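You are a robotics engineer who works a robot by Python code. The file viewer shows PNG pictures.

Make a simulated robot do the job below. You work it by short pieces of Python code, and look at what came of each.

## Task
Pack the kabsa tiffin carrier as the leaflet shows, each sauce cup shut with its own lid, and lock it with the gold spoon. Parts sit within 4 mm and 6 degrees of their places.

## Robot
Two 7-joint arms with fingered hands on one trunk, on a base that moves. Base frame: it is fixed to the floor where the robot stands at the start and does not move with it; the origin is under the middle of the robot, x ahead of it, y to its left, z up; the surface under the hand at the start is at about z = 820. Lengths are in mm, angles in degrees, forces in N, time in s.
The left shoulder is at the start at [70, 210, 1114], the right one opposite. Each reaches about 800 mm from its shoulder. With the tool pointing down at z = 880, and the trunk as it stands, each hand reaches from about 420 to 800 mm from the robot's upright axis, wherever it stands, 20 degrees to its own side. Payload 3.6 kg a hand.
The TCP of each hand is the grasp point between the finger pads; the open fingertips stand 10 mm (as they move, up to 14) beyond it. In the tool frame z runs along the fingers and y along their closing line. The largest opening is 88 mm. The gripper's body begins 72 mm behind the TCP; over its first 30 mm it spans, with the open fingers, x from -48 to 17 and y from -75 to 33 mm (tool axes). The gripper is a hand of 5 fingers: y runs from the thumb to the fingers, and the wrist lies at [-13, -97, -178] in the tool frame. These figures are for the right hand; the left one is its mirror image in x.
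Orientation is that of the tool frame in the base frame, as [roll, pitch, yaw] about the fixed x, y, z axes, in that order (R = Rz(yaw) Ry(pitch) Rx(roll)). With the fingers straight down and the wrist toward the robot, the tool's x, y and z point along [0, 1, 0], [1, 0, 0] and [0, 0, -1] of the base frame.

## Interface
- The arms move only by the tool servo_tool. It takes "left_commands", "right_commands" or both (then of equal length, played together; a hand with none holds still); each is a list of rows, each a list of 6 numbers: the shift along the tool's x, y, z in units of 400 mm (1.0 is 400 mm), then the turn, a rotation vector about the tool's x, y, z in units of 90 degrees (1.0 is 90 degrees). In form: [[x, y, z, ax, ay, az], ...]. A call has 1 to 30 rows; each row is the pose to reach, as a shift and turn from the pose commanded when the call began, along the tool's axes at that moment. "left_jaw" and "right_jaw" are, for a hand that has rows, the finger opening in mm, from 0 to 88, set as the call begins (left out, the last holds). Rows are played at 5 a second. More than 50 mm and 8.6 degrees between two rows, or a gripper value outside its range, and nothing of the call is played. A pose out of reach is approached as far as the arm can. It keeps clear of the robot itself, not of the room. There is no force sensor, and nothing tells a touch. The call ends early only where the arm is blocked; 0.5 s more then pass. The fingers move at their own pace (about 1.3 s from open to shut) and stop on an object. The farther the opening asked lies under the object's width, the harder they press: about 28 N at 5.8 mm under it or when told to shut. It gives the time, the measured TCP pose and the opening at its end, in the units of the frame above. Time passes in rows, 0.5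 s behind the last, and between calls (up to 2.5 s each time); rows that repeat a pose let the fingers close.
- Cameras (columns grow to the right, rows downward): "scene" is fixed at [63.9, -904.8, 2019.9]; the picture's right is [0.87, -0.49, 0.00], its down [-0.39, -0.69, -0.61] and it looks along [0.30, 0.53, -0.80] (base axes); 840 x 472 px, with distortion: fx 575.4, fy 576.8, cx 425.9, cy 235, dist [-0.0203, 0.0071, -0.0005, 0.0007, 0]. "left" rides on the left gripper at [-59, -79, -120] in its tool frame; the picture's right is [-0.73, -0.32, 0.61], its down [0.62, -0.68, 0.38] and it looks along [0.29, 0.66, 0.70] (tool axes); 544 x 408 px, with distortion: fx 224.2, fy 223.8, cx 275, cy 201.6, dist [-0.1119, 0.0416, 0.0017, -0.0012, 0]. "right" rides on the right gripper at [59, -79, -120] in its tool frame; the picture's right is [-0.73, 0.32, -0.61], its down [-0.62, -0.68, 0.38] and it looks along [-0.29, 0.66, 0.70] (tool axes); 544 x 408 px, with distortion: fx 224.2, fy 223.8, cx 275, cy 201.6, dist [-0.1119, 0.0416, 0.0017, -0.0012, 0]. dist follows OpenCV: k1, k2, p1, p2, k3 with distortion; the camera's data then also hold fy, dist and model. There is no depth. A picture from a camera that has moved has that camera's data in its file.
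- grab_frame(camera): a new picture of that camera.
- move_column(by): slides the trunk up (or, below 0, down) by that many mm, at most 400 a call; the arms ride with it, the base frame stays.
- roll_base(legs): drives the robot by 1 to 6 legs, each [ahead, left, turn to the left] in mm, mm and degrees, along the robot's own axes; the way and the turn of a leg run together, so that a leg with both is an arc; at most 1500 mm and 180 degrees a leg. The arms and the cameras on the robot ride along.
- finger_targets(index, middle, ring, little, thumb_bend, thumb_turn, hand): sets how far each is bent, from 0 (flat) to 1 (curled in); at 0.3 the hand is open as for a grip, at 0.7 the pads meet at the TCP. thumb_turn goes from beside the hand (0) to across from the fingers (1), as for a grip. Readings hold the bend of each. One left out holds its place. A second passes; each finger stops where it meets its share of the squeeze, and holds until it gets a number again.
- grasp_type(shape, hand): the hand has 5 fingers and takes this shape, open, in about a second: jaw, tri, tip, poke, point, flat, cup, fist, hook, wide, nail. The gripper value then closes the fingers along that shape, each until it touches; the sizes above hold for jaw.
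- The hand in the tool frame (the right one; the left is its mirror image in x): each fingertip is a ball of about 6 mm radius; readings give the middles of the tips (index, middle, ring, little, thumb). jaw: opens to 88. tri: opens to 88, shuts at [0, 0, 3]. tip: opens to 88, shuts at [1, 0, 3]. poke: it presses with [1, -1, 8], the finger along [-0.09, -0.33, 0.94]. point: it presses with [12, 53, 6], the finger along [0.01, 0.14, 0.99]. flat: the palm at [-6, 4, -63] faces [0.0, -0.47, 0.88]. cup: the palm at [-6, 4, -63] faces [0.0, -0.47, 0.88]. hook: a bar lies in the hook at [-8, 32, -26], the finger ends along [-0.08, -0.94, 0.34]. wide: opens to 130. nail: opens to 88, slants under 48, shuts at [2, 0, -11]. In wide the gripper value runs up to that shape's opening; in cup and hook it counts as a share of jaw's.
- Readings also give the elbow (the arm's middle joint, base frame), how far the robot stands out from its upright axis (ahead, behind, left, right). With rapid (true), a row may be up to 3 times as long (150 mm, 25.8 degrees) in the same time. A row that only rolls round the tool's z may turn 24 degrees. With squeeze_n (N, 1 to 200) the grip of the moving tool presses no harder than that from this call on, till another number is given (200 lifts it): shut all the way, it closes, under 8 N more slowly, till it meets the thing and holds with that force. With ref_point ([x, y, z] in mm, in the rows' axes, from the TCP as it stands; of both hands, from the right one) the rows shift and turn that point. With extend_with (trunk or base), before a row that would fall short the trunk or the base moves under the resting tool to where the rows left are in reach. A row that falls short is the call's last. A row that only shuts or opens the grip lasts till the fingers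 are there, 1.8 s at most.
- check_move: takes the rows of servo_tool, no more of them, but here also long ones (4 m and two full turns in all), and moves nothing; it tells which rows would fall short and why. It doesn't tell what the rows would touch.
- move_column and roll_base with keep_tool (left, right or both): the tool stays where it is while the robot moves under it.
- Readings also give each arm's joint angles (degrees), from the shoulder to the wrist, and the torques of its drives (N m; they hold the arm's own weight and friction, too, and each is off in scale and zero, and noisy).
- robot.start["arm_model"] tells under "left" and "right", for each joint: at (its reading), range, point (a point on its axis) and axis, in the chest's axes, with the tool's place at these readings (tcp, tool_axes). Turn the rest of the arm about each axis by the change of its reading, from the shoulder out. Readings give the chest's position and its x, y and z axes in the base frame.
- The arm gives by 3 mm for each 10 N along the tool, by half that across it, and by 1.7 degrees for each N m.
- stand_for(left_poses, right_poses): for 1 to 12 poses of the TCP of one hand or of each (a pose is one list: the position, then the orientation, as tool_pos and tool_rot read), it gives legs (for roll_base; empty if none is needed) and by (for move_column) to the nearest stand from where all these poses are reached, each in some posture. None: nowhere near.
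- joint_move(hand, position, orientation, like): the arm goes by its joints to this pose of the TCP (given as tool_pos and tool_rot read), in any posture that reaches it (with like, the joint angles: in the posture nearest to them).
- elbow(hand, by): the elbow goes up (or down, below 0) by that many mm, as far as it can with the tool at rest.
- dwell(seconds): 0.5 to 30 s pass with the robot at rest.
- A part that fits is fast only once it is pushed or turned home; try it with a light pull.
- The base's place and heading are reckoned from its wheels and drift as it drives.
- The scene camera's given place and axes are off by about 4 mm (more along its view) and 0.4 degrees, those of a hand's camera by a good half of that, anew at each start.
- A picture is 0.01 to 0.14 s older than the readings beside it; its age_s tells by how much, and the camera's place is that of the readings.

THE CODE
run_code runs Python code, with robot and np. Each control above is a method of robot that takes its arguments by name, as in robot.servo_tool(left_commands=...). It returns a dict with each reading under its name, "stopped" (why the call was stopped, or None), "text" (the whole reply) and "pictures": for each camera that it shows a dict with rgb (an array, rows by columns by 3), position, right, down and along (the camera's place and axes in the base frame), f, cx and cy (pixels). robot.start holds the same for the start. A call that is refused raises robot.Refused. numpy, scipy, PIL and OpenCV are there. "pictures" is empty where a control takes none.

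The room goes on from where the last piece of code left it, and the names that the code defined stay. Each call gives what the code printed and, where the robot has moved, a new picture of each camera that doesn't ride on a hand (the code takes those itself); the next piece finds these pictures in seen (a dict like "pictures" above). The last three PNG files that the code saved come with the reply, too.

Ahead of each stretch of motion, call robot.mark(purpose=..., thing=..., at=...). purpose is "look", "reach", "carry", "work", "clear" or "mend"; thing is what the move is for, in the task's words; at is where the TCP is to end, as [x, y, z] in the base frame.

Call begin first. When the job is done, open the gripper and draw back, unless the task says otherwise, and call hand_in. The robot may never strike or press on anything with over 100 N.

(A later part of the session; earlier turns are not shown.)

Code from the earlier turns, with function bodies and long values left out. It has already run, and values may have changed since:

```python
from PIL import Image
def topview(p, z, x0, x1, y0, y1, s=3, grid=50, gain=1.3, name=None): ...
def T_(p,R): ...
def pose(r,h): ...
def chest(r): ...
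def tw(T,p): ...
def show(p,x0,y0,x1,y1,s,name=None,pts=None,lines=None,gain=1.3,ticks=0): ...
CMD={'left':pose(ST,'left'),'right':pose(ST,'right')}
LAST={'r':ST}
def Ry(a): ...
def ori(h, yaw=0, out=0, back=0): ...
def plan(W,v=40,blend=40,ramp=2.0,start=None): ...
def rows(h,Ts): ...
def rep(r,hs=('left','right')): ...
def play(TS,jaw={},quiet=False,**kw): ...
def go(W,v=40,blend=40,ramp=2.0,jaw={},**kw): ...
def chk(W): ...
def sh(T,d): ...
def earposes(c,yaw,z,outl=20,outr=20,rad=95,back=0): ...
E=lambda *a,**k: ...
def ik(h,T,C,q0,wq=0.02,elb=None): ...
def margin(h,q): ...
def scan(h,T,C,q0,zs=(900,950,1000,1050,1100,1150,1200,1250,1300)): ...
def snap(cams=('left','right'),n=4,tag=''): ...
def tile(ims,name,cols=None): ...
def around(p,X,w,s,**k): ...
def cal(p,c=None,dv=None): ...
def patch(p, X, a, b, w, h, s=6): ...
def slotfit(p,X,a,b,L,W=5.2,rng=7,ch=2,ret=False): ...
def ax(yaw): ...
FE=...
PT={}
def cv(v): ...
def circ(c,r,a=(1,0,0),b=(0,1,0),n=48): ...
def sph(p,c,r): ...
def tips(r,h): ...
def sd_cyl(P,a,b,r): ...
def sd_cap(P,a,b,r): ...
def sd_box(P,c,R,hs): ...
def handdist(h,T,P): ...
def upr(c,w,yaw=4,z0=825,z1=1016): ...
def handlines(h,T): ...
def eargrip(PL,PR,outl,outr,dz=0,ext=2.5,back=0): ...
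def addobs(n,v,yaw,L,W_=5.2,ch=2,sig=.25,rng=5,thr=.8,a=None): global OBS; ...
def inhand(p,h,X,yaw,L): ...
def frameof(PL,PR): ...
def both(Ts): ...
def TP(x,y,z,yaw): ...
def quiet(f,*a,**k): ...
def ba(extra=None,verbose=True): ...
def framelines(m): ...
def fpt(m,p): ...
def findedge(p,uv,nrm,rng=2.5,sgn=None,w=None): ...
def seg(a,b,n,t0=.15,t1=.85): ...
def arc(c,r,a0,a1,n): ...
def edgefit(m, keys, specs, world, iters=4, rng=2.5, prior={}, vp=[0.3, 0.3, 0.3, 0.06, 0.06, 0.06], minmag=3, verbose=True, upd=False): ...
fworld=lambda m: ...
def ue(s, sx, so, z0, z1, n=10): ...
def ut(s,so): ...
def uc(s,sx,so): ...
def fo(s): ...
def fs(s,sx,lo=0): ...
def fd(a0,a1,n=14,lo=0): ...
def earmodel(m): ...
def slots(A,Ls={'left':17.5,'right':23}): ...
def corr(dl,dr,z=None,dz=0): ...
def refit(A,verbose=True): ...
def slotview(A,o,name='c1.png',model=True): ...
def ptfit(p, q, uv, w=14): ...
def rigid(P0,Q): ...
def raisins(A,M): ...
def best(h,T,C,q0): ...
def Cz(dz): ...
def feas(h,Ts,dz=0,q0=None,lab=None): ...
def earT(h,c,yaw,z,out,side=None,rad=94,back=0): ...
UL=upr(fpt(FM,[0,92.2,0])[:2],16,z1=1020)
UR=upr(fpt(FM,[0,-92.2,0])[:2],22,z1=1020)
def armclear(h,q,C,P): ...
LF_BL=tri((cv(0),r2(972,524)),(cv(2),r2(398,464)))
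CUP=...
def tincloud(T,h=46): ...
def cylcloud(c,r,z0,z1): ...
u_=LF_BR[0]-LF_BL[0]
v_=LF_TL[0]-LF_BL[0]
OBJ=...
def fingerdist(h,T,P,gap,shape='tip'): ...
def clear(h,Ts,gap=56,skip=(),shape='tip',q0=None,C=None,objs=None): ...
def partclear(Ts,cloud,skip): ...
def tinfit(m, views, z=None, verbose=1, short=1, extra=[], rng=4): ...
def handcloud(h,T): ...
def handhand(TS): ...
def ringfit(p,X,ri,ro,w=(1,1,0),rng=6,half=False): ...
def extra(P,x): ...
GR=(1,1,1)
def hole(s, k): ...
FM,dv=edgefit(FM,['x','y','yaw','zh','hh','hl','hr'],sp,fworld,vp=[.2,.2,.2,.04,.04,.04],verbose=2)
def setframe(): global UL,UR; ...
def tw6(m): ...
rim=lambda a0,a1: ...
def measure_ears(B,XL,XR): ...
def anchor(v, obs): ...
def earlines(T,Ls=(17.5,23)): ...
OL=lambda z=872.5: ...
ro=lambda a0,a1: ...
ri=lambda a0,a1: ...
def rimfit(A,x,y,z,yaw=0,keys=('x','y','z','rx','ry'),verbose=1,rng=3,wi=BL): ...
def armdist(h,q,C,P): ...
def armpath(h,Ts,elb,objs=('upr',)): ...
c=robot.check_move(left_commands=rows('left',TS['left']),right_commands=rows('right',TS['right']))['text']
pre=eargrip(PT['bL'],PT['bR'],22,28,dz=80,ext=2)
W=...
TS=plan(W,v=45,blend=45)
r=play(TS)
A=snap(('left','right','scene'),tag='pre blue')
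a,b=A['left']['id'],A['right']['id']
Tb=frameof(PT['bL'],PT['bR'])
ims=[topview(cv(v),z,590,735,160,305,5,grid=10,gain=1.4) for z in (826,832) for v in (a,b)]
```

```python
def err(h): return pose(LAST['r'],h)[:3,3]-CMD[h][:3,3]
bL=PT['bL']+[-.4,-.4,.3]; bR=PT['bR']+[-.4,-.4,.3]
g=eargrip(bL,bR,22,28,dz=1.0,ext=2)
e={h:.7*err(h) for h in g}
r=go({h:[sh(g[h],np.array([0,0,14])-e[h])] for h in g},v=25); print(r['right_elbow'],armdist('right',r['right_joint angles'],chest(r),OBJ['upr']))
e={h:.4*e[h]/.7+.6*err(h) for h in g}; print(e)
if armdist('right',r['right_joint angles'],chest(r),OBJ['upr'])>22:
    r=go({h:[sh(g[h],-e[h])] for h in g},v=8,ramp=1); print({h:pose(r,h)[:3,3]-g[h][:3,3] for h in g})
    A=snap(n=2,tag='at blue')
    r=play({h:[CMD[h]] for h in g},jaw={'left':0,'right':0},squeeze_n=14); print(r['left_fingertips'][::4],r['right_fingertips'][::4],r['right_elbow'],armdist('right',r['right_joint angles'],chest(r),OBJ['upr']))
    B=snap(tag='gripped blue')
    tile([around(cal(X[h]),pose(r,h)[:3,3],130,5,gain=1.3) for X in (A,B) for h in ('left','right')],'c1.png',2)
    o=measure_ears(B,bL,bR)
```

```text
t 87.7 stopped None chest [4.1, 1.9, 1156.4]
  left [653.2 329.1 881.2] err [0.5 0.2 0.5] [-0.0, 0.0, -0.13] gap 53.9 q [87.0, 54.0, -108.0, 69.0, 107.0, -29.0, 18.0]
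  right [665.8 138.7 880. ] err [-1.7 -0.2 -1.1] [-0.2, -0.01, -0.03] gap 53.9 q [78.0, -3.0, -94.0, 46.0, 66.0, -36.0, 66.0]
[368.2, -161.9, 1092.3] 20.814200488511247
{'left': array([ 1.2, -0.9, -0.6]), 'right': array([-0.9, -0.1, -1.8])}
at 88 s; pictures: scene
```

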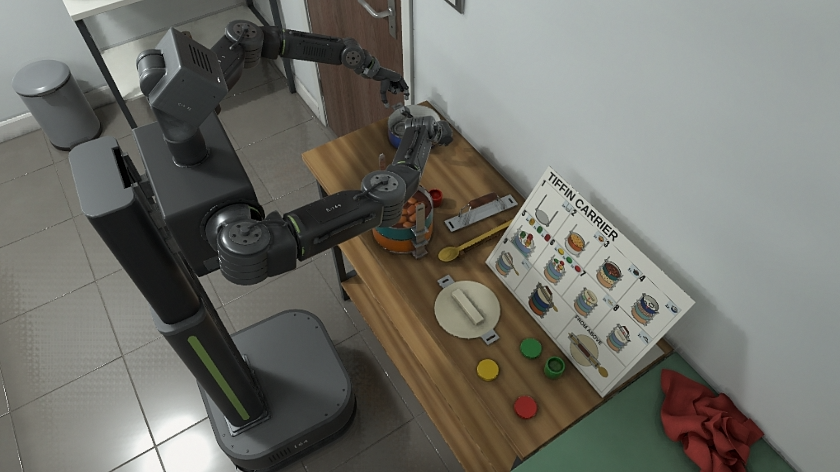

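```python
r=robot.elbow(hand='right',by=35); LAST['r']=r; rep(r); print(r['right_elbow'],armdist('right',r['right_joint angles'],chest(r),UL),armdist('right',r['right_joint angles'],chest(r),UR))
e={h:.5*e[h]+.5*err(h) for h in g}
r=go({h:[sh(g[h],-e[h])] for h in g},v=8,ramp=1); print({h:pose(r,h)[:3,3]-g[h][:3,3] for h in g})
A=snap(n=2,tag='at blue')
r=play({h:[CMD[h]] for h in g},jaw={'left':0,'right':0},squeeze_n=14); print(r['left_fingertips'][::4],r['right_fingertips'][::4],r['right_elbow'],armdist('right',r['right_joint angles'],chest(r),OBJ['upr']))
B=snap(tag='gripped blue')
tile([around(cal(X[h]),pose(r,h)[:3,3],130,5,gain=1.3) for X in (A,B) for h in ('left','right')],'c1.png',2)
o=measure_ears(B,bL,bR)
```

```text
t 88.8 stopped None chest [4.1, 1.9, 1156.3]
  left [653.2 329.1 881.2] err [0.5 0.2 0.5] [-0.0, 0.0, -0.13] gap 53.9 q [87.0, 53.0, -108.0, 69.0, 107.0, -29.0, 18.0]
  right [666.1 138.8 880.1] err [-1.4 -0.1 -1. ] [-0.19, -0.1, -0.08] gap 53.9 q [86.0, -5.0, -114.0, 46.0, 82.0, -28.0, 70.0]
[370.0, -154.6, 1120.2] 35.932933081275664 50.29553138811366
t 89.9 stopped None chest [4.2, 1.4, 1152.2]
  left [654.1 328.  865.9] err [0.8 0.6 0.7] [-0.0, 0.0, -0.13] gap 53.9 q [87.0, 52.0, -110.0, 68.0, 109.0, -27.0, 17.0]
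  right [669.9 138.  864.5] err [ 1.1 -1.2 -2. ] [-0.19, -0.1, -0.08] gap 53.9 q [83.0, -6.0, -111.0, 43.0, 81.0, -28.0, 67.0]
{'left': array([-0. ,  0.9,  0.8]), 'right': array([ 2.2, -1.1, -0.6])}
t 92.4 stopped None chest [4.7, 1.6, 1152.2]
  left [654.4 328.2 865.4] err [1.1 0.8 0.2] [-0.0, 0.0, -0.13] gap 27.8 q [87.0, 52.0, -110.0, 68.0, 109.0, -27.0, 17.0]
  right [668.3 137.9 866.6] err [-0.5 -1.3  0.1] [-0.2, -0.01, -0.03] gap 27.8 q [84.0, -6.0, -111.0, 43.0, 81.0, -28.0, 68.0]
[[-1.3, 19.2, 3.0], [-1.1, -22.1, 1.2]] [[-0.1, 18.4, 3.2], [-0.2, -21.7, 1.7]] [368.5, -150.9, 1108.7] 30.62811420285354
left [283.9 245.6] 0.96 [654.3 326.5 864.1] in tool [-1.1 -0.2  1.8]
right [265.9 242.6] 0.93 [668.1 140.7 864.1] in tool [1.4 0.  3.5]
186.22618958178975
at 92 s; pictures: scene, c1.png
```

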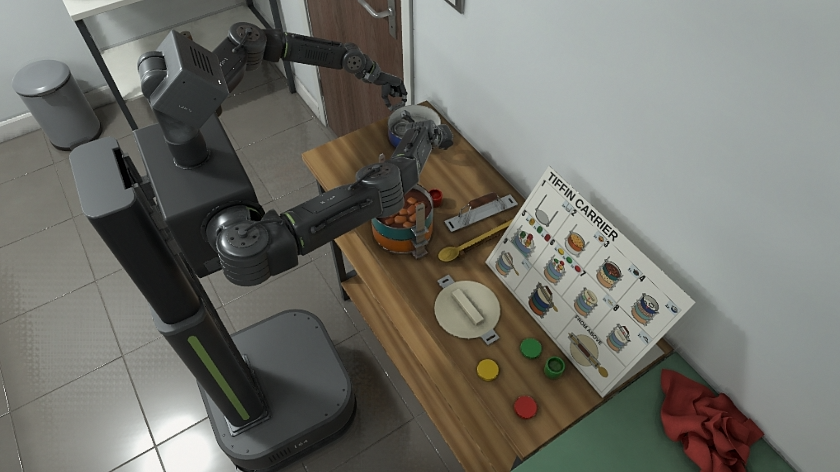

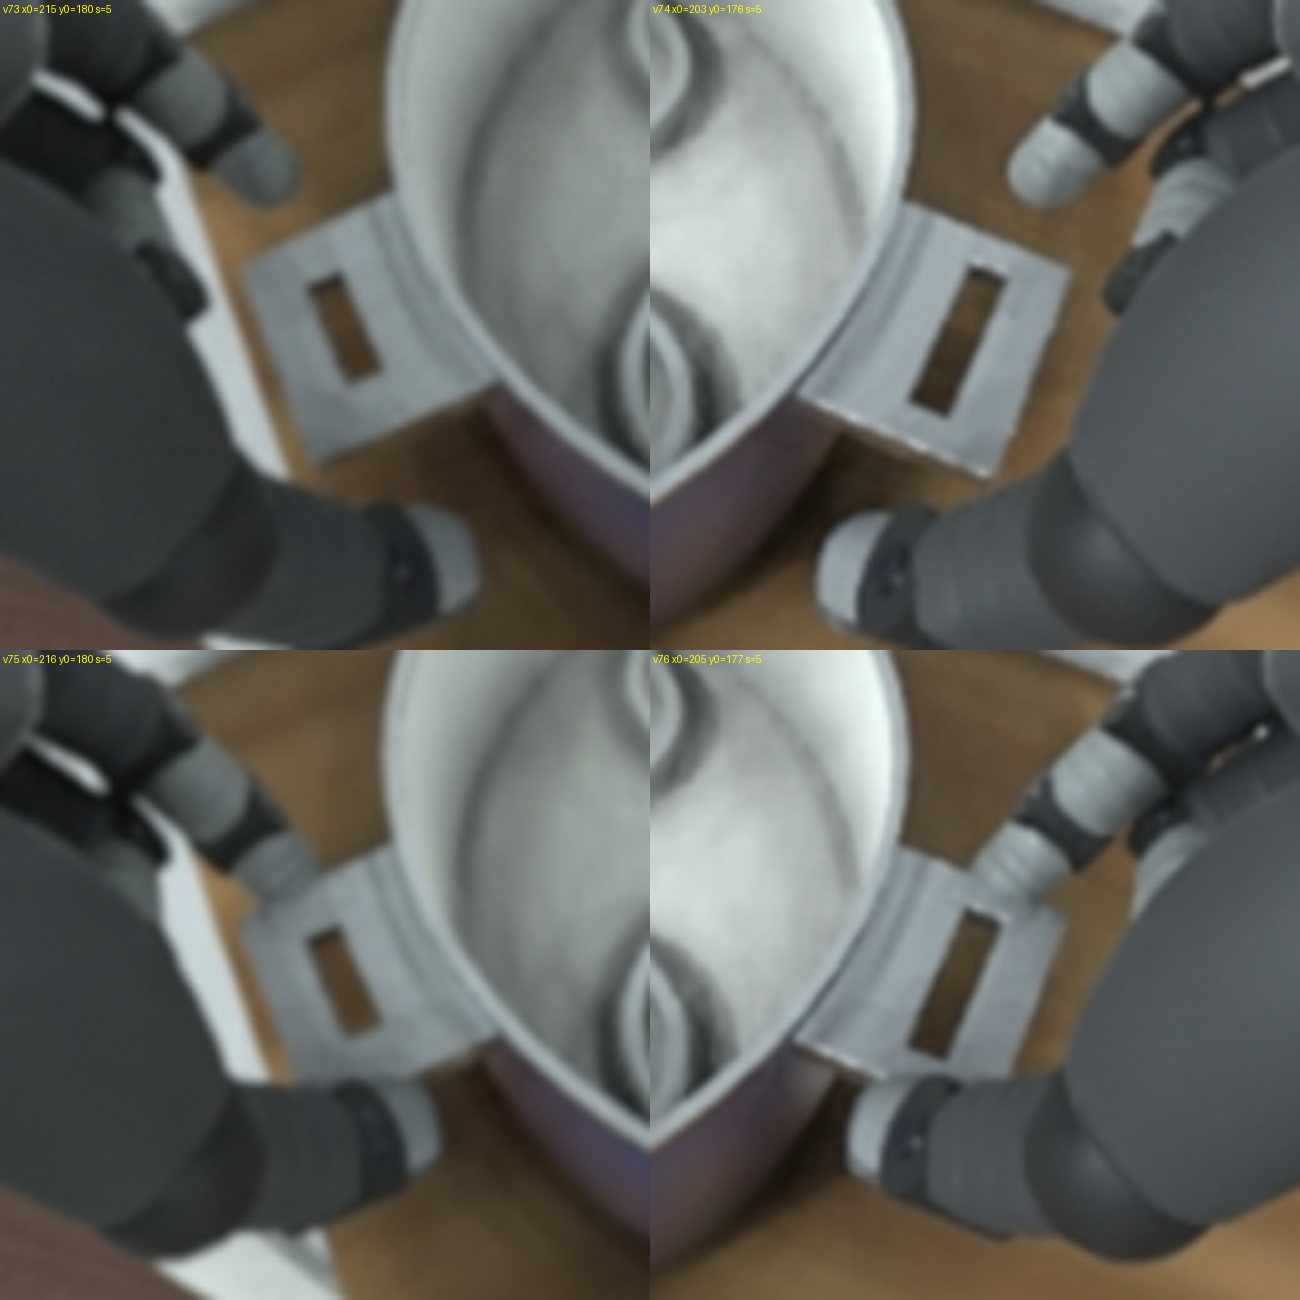

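```python
robot.mark(purpose='carry',thing='blue tin',at=[464,-163,969])
G0={h:CMD[h].copy() for h in CMD}
u=(bL-bR)/np.linalg.norm(bL-bR)
Tt0=frameof(bL,bR); REL={h:np.linalg.inv(Tt0)@G0[h] for h in G0}
r=go({h:[sh(G0[h],[0,0,22])] for h in G0},v=9)
C_=snap(n=2,tag='lifted blue')
d=[ptfit(B['left'],C_['left'],(290,245)),ptfit(B['right'],C_['right'],(262,243))]; print(d)
x0,y0=Tt0[:2,3]; FC=[FM['x'],FM['y']]; FY=FM['yaw']
Ts=[TP(x0-15,y0-15,1030,4),TP(585,115,1088,3),TP(*FC,1085,FY),TP(*FC,1040,FY)]
TS=plan(both(Ts),v=34,blend=[50,40,15,0],ramp=3)
for h in TS: clear(h,TS[h],gap=34,skip=['blue'])
armpath('right',TS['right'],1090)
partclear([T@np.linalg.inv(REL['left']) for T in TS['left']],tincloud(np.eye(4),44),['blue'])
c=robot.check_move(left_commands=rows('left',TS['left']),right_commands=rows('right',TS['right']))['text']; print(c[:200])
if 'every row' in c and max(np.abs(x[0]).max() for x in d)<2.5:
    r=play(TS)
    A=snap(('left','right','scene'),tag='blue over')
    a,b=A['left']['id'],A['right']['id']
    PN=[.6,.6,.6,.1,.1,.1]
    print(anchor(a,[(PT['ycup'],ringfit(cv(a),PT['ycup'],15.7,20)[0])]),anchor(b,[(PT[n],slotfit(cv(b),PT[n],*ax(4),FE[n][2],rng=5)[0]) for n in ('cL','cR')]))
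    o=slots(A)
    tile([around(cal(A[h]),fpt(FM,[0,s*92,960]),100,8,lines=(framelines(FM)+OL(918.7)) if k else None,gain=1.6) for k in (1,0) for h,s in (('left',1),('right',-1))],'c1.png',2)
```

```text
t 93.7 stopped None chest [4.5, 2.0, 1155.6]
  left [654.4 328.1 885.8] err [ 1.1  0.7 -1.4] [-0.0, 0.0, -0.13] gap 27.7 q [89.0, 53.0, -110.0, 69.0, 108.0, -29.0, 19.0]
  right [668.5 138.4 886.9] err [-0.3 -0.8 -1.6] [-0.2, -0.01, -0.13] gap 28.0 q [82.0, -4.0, -102.0, 46.0, 74.0, -33.0, 67.0]
[(array([-0.2,  0.2]), 0.98), (array([0.8, 0. ]), 0.99)]
left . . . . . . . . . . . . . . . . . 20:index/upr 16:index/upr
right . . . . . . . . . . . . . . . . . 21:thumb/upr 16:thumb/upr
right 1090 21 21 23 27 31 36 45 60 77 98 118 136 152 169 186 202 188 175 170
43:wall 45:wall 48:wall 51:wall 57:wall 67:wall 82:wall 99:wall 91:upr 64:upr 38:upr 23:upr 23:upr 27:upr 24:upr 21:upr 14:upr 14:upr 13:upr
every row is in reach
left fingertips at the last pose, as now bent (base frame): [[477.0, 24.0, 1039.0], [456.0, 51.0, 1084.0], [453.0, 66.0, 1084.0], [452.0, 77.0, 1084.0], [436.0, 23.0, 1040.0]]
ri
t 98.0 stopped None chest [2.8, -1.5, 1154.8]
  left [ 459.6   22.6 1042.4] err [ 1.9 -2.4  1.4] [-0.09, -0.28, -0.01] gap 27.7 q [119.0, 38.0, -111.0, 129.0, 63.0, -58.0, 112.0]
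  right [ 462.9 -165.9 1042.2] err [-2.8 -2.1 -0.2] [0.11, -0.17, 0.08] gap 28.1 q [98.0, 73.0, -91.0, 131.0, 75.0, -53.0, 72.0]
[-0.46, 0.45, -0.31, -0.09, -0.05, 0.05] [0.19, 0.31, -0.17, -0.07, 0.05, 0.03]
left uv [283.81, 245.91] 0.94 in frame [-0.07, -2.03, 1040.23] stereo 0.88 [-1.08, -2.1, 1041.23] [0.4 0.4]
right uv [267.32, 242.74] 0.90 in frame [-2.05, -2.56, 1041.19] stereo 0.91 [-1.97, -2.52, 1040.27] [0.4 0.4]
at 98 s; pictures: scene, c1.png
```

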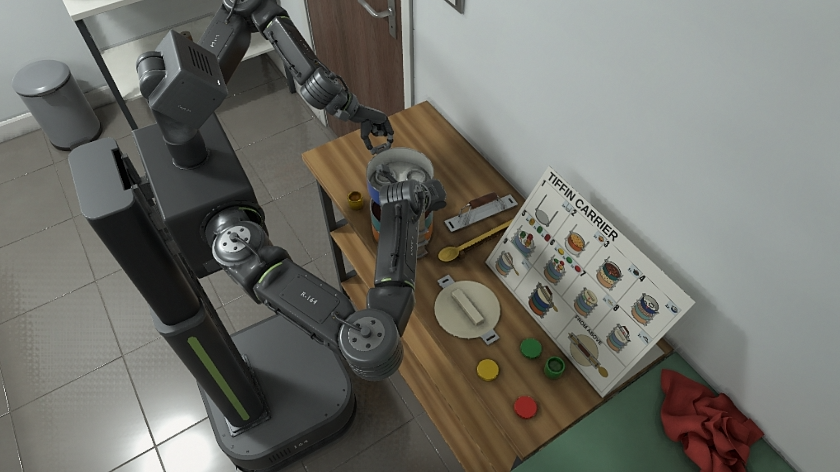

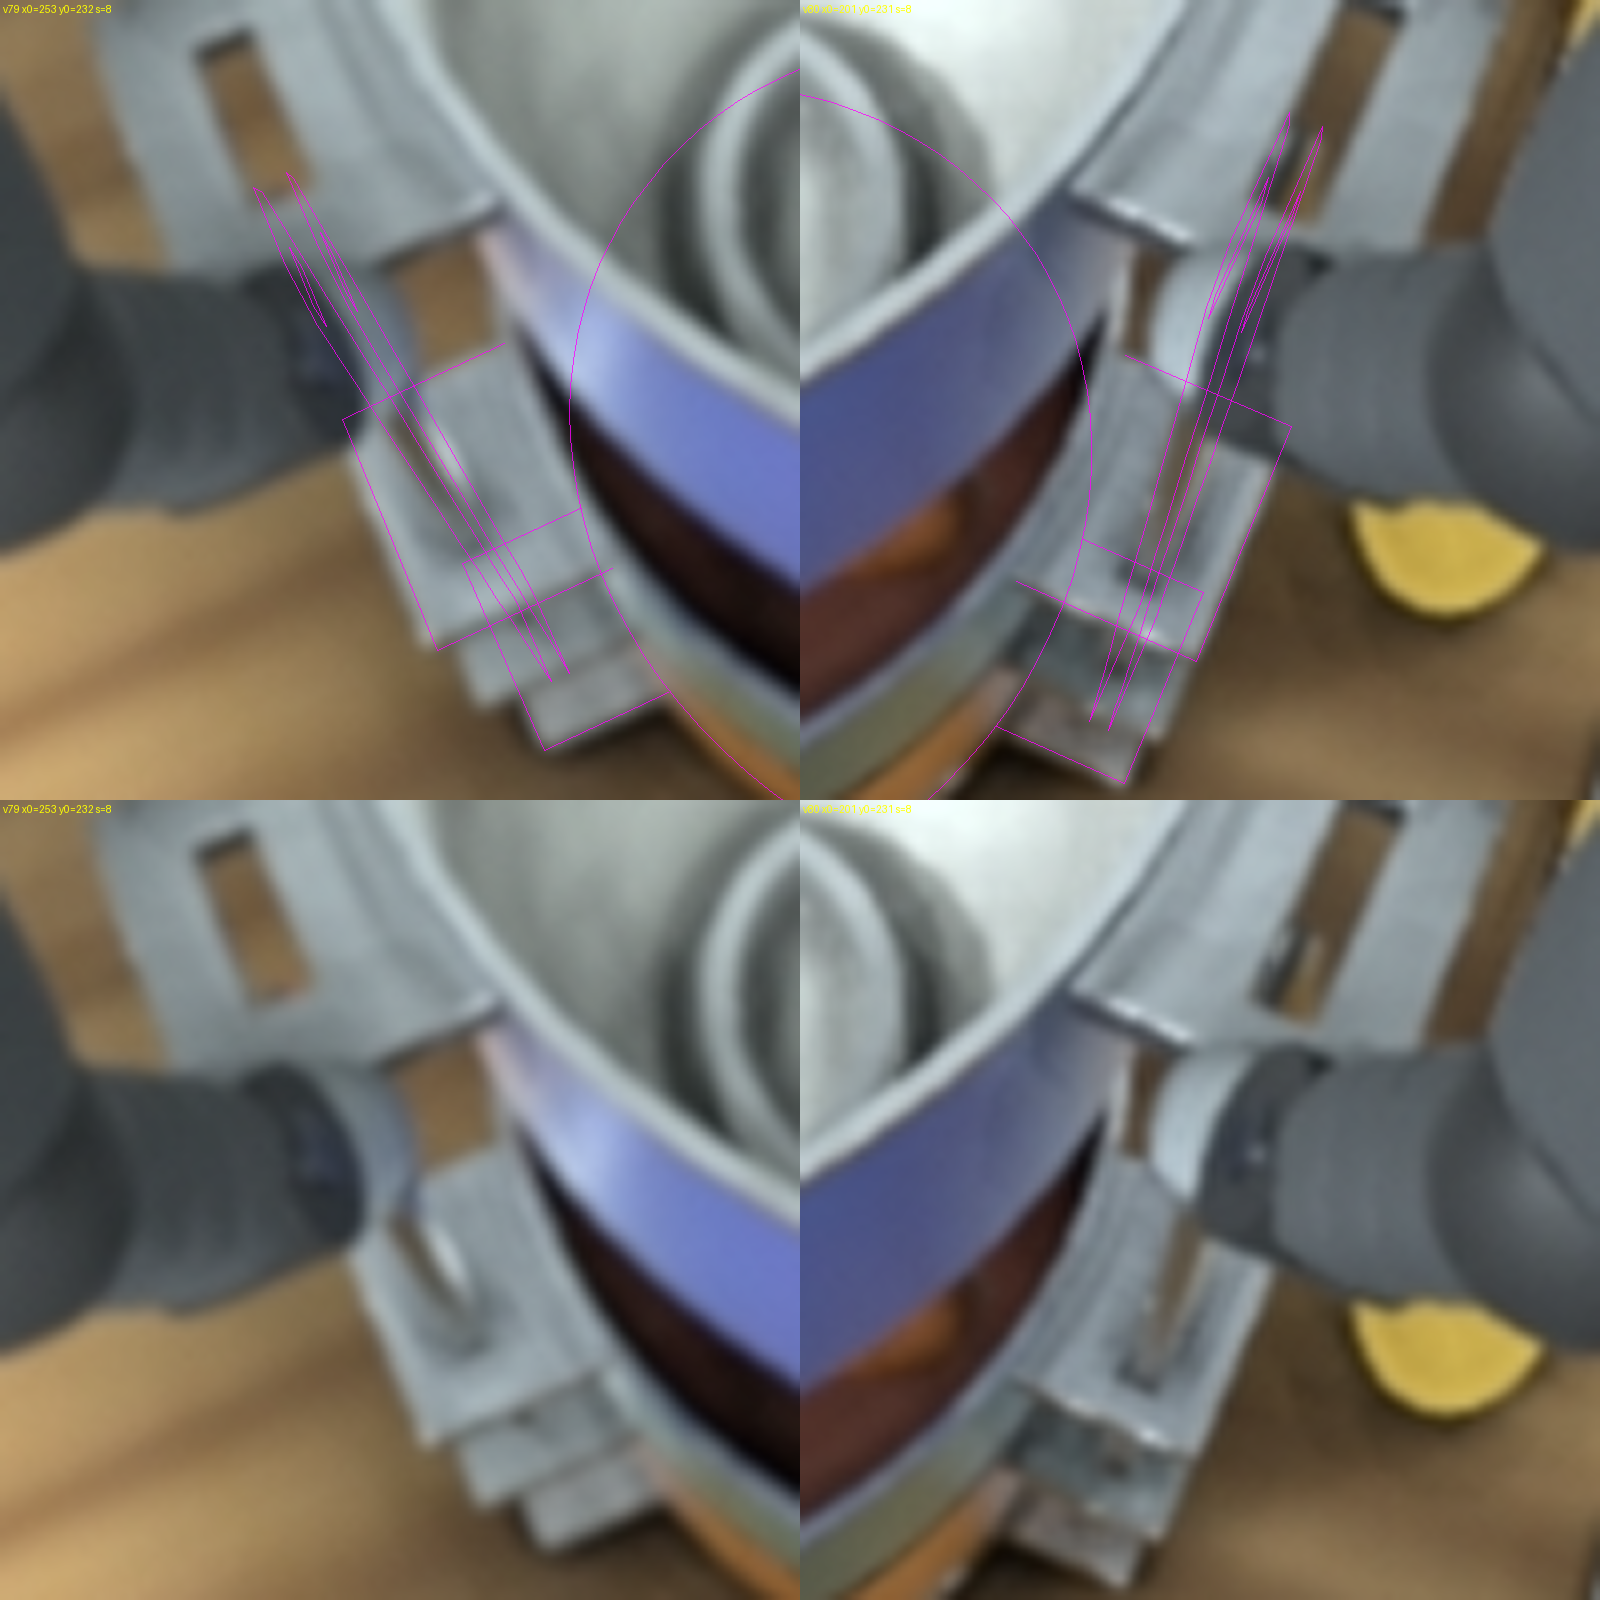

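```python
r=go(corr([.4,2.1],[1.8,2.1],dz=-15.5),v=8)
A=snap(tag='blue over2')
def anch2(A):
    a,b=A['left']['id'],A['right']['id']
    anchor(a,[(PT['ycup'],ringfit(cv(a),PT['ycup'],15.7,20)[0])]); anchor(b,[(PT[n],slotfit(cv(b),PT[n],*ax(4),FE[n][2],rng=5)[0]) for n in ('cL','cR')])
anch2(A); o=slots(A); slotview(A,o)
```

```text
t 98.8 stopped None chest [3.2, -1.3, 1154.8]
  left [ 458.    26.5 1026.6] err [-0.  -0.6  1.1] [-0.19, -0.28, -0.35] gap 27.7 q [117.0, 39.0, -112.0, 130.0, 60.0, -58.0, 113.0]
  right [ 465.6 -162.3 1026.1] err [-1.8 -0.7 -0.8] [0.11, -0.17, -0.35] gap 28.1 q [96.0, 72.0, -92.0, 131.0, 71.0, -51.0, 74.0]
left uv [284.08, 245.76] 0.93 in frame [-1.09, 0.49, 1024.09] stereo 0.84 [-1.15, 0.51, 1023.64] [0.3 0.3]
right uv [267.25, 242.83] 0.88 in frame [0.25, -0.16, 1023.56] stereo 0.94 [-0.29, -0.16, 1023.52] [0.5 0.5]
at 99 s; pictures: scene, c1.png
```

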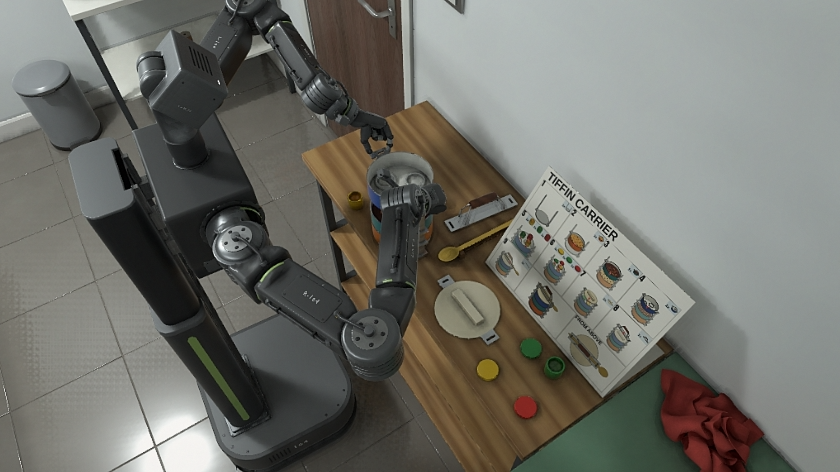

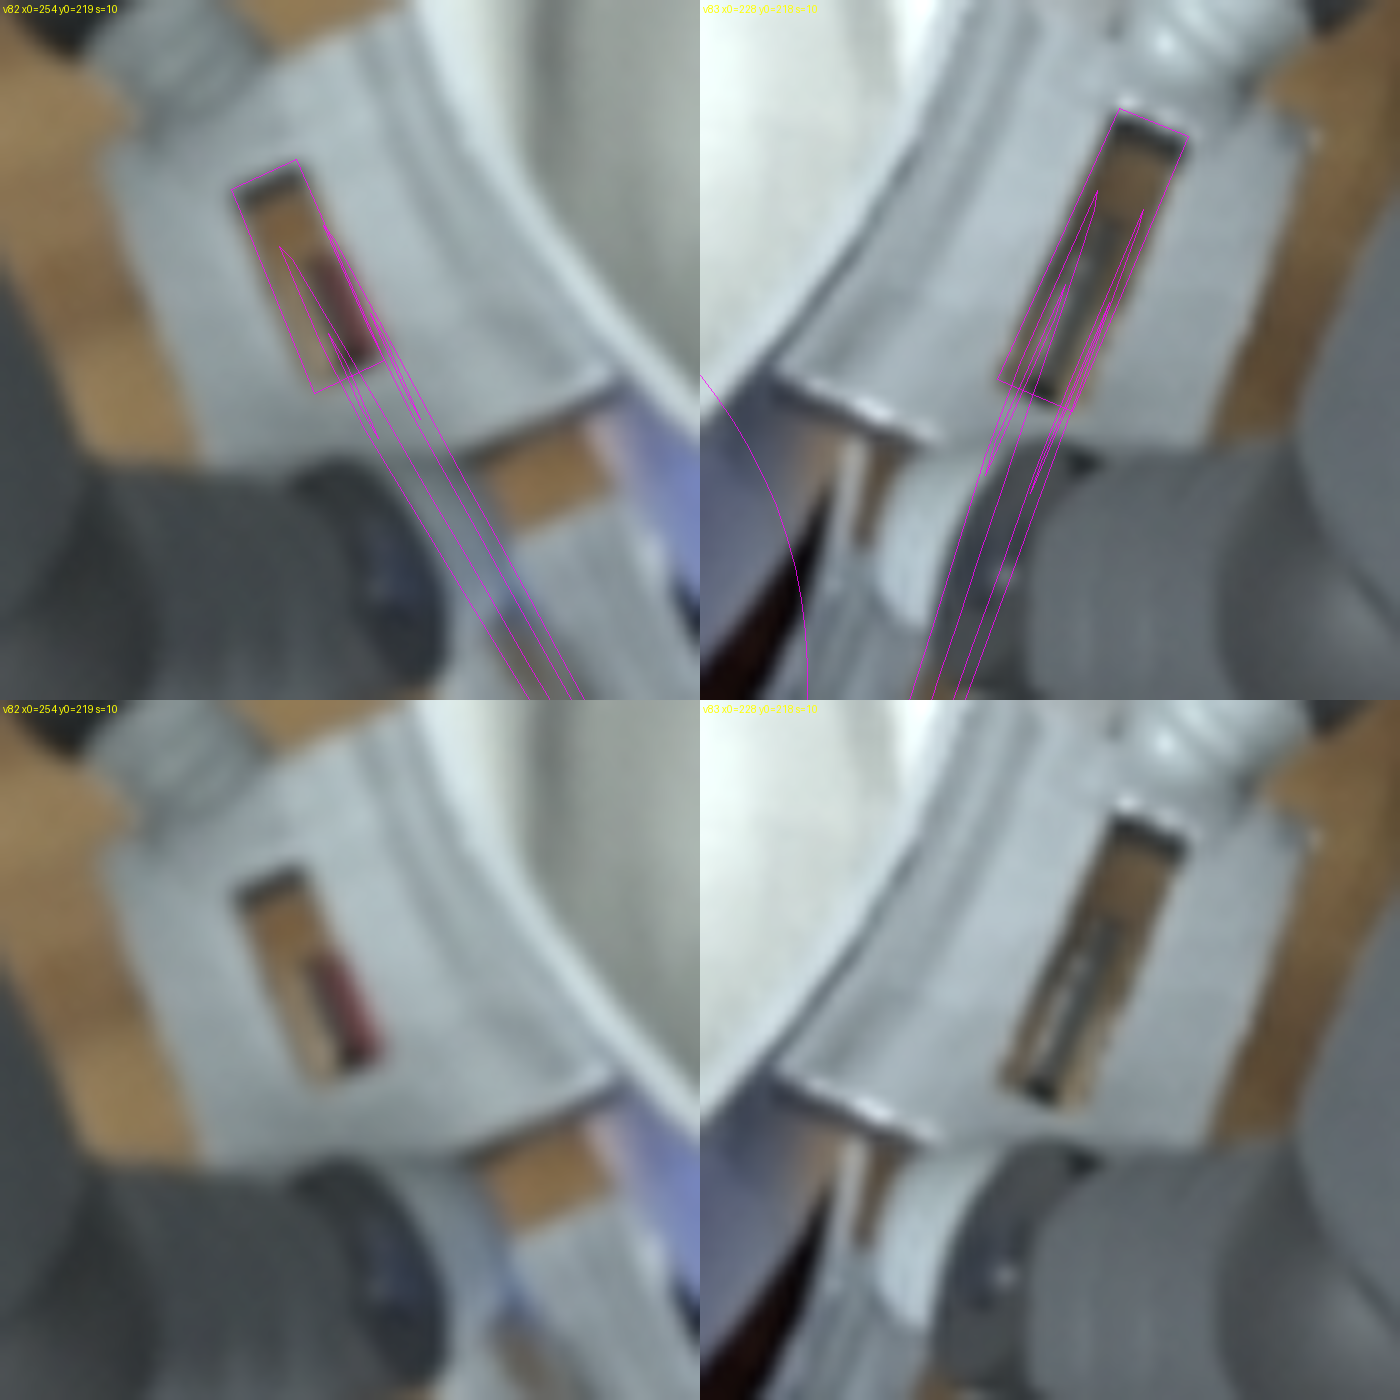

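```python
a=corr([.5,-.2],[-.2,-.2],dz=-2); b={h:sh(a[h][0],[0,0,-18]) for h in a}
r=go({h:[a[h][0],b[h]] for h in a},v=6,blend=2,ramp=1.2)
A2=snap(n=2,tag='blue thread')
d=[ptfit(A['left'],A2['left'],(305,250)),ptfit(A['right'],A2['right'],(245,250))]; print(d)
if max(np.abs(x[0]).max() for x in d)<2:
    r=go(corr([0,0],[0,0],dz=-35.5),v=10,ramp=2)
    A3=snap(('left','right','scene'),tag='blue down'); print([ptfit(A['left'],A3['left'],(305,250)),ptfit(A['right'],A3['right'],(245,250))],r['left_fingertips'][::4],r['right_fingertips'][::4])
    anch2(A3); m=rimfit(A3,FM['x'],FM['y'],968,2,verbose=2,wi=GR)
    tile([show(cal(A3[h]),0,60,544,408,1.7,lines=[tw(tw6(m),circ([0,0,4.7],78.2))]) for h in ('left','right')],'c1.png',2)
    around(cal(A3['scene']),[460,-70,920],120,8,name='c2.png',gain=1.6)
```

```text
t 100.8 stopped None chest [2.6, -1.6, 1159.6]
  left [ 459.3   27.2 1005.9] err [0.8 0.3 0.4] [-0.19, -0.28, -0.23] gap 27.7 q [114.0, 38.0, -114.0, 130.0, 54.0, -57.0, 116.0]
  right [ 465.8 -162.2 1005.6] err [-1.4 -0.4 -1.3] [0.1, -0.08, -0.19] gap 28.1 q [94.0, 72.0, -94.0, 131.0, 66.0, -48.0, 76.0]
[(array([1., 0.]), 0.85), (array([-0.8,  0.2]), 0.93)]
t 102.3 stopped None chest [2.5, -1.6, 1159.7]
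  left [458.   26.2 970.4] err [-0.5 -0.7  0.4] [-0.19, -0.38, -0.19] gap 27.4 q [108.0, 38.0, -116.0, 130.0, 47.0, -58.0, 119.0]
  right [ 466.2 -162.4  971.3] err [-1.  -0.6 -0.1] [0.11, -0.17, -0.14] gap 27.6 q [88.0, 72.0, -96.0, 130.0, 59.0, -45.0, 78.0]
[(array([0., 0.]), 0.82), (array([-0.2,  0.8]), 0.91)] [[-1.1, 18.2, 3.2], [-1.7, -21.1, 1.8]] [[-0.1, 18.1, 3.0], [-0.4, -21.6, 3.1]]
{'x': '462.26~0.94', 'y': '-68.37~0.59', 'z': '968.33~1.04', 'rx': '0.34~0.29', 'ry': '-0.43~0.24'}
['0:v86:10:0.20', '1:v87:14:0.03', '2:v86:13:-0.02', '3:v87:10:0.03']
at 102 s; pictures: scene, c1.png, c2.png
```

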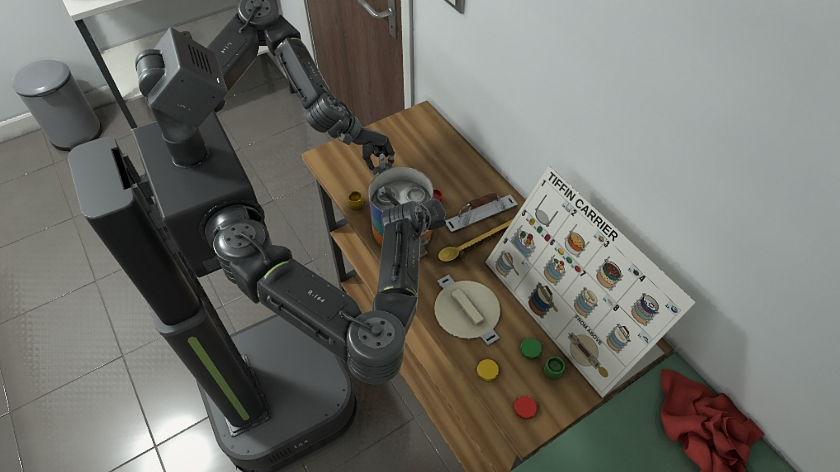

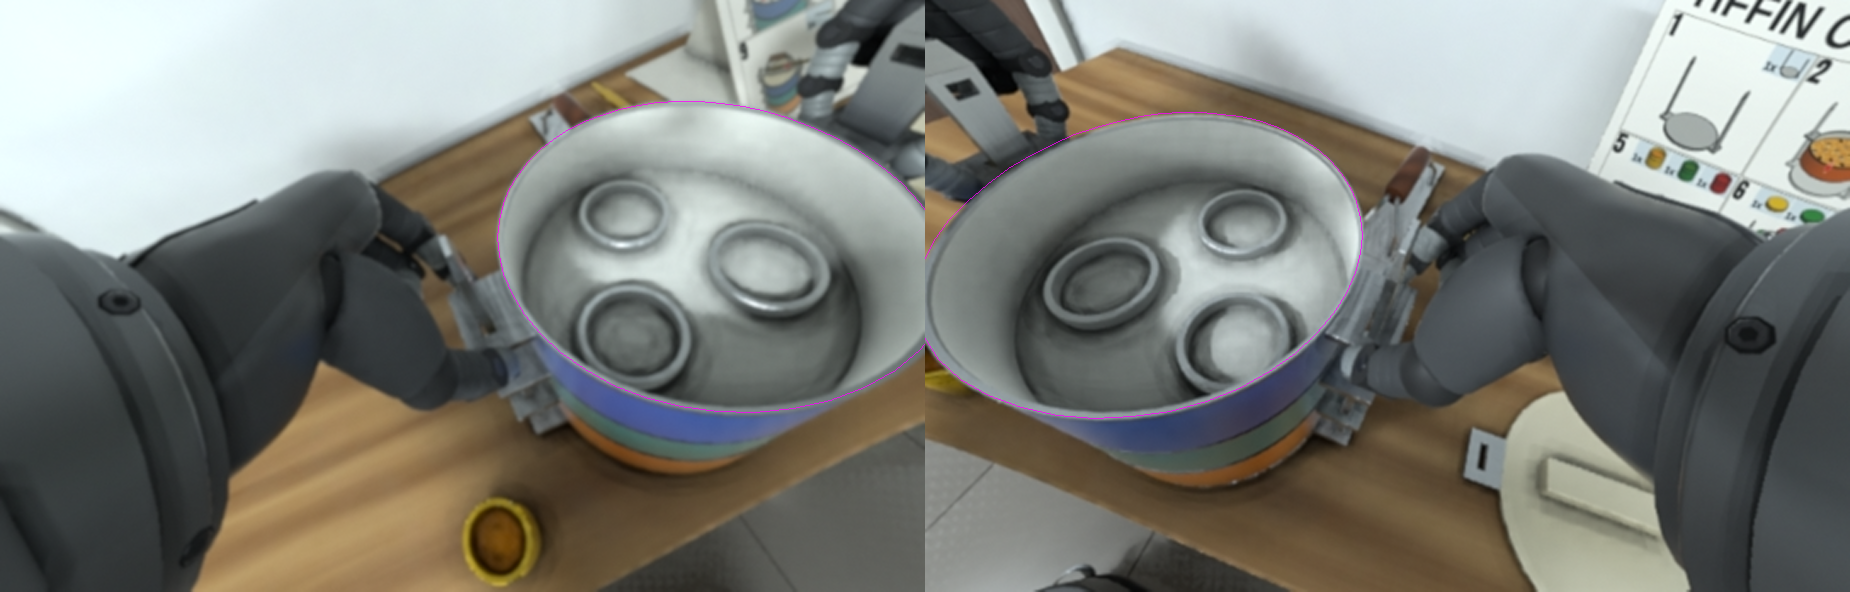

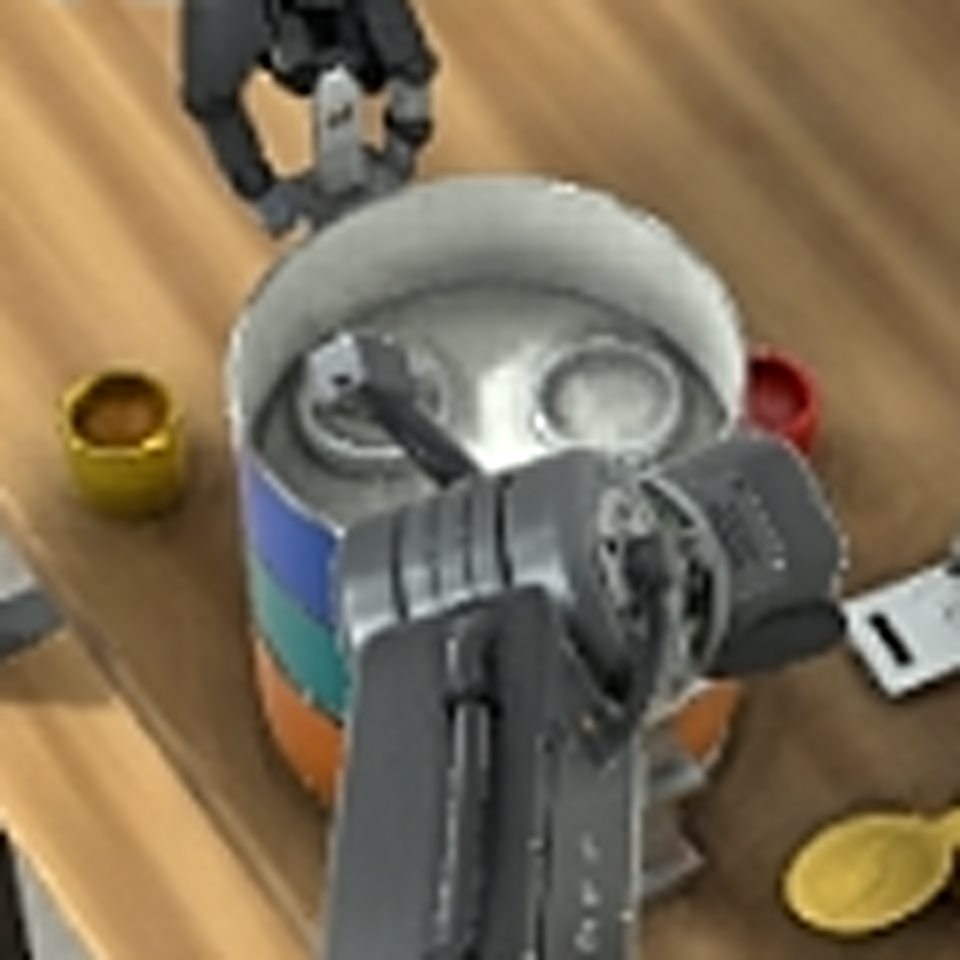

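```python
def leafview(p,a0,a1,b0,b1,s=5,gain=1.1):
    U=u_/np.linalg.norm(u_); Vv=v_-U*(v_@U); Vv/=np.linalg.norm(Vv)
    c=LF_BL[0]+U*(a0+a1)/2+Vv*(b0+b1)/2
    im,_,_=patch(p,c,-Vv,U,(b1-b0)/2,(a1-a0)/2,s); return Image.fromarray(np.clip(im*gain,0,255).astype(np.uint8))
print(np.linalg.norm(u_),np.linalg.norm(v_))
tile([leafview(cv(26),0,130,80,200,6),leafview(cv(68),0,160,80,200,6),leafview(cv(2),0,130,0,120,6),leafview(cv(0),0,160,80,200,6)],'c1.png',2)
tile([around(cv(47),PT['ycup']-[0,0,15],60,10,gain=1.6),around(cv(54),PT['ycup']-[0,0,15],75,8,gain=1.6),around(cv(53),CUP['red']-[0,0,15],75,8,gain=1.6),around(cv(40),CUP['red']-[0,0,15],60,10,gain=1.8),around(cv(2),[555,-520,830],75,8,gain=1.8),around(cv(2),[455,-550,830],75,8,gain=1.8)],'c2.png',3)
```

```text
420.0414258864131 300.6728196556227
at 102 s; pictures: c1.png, c2.png
```

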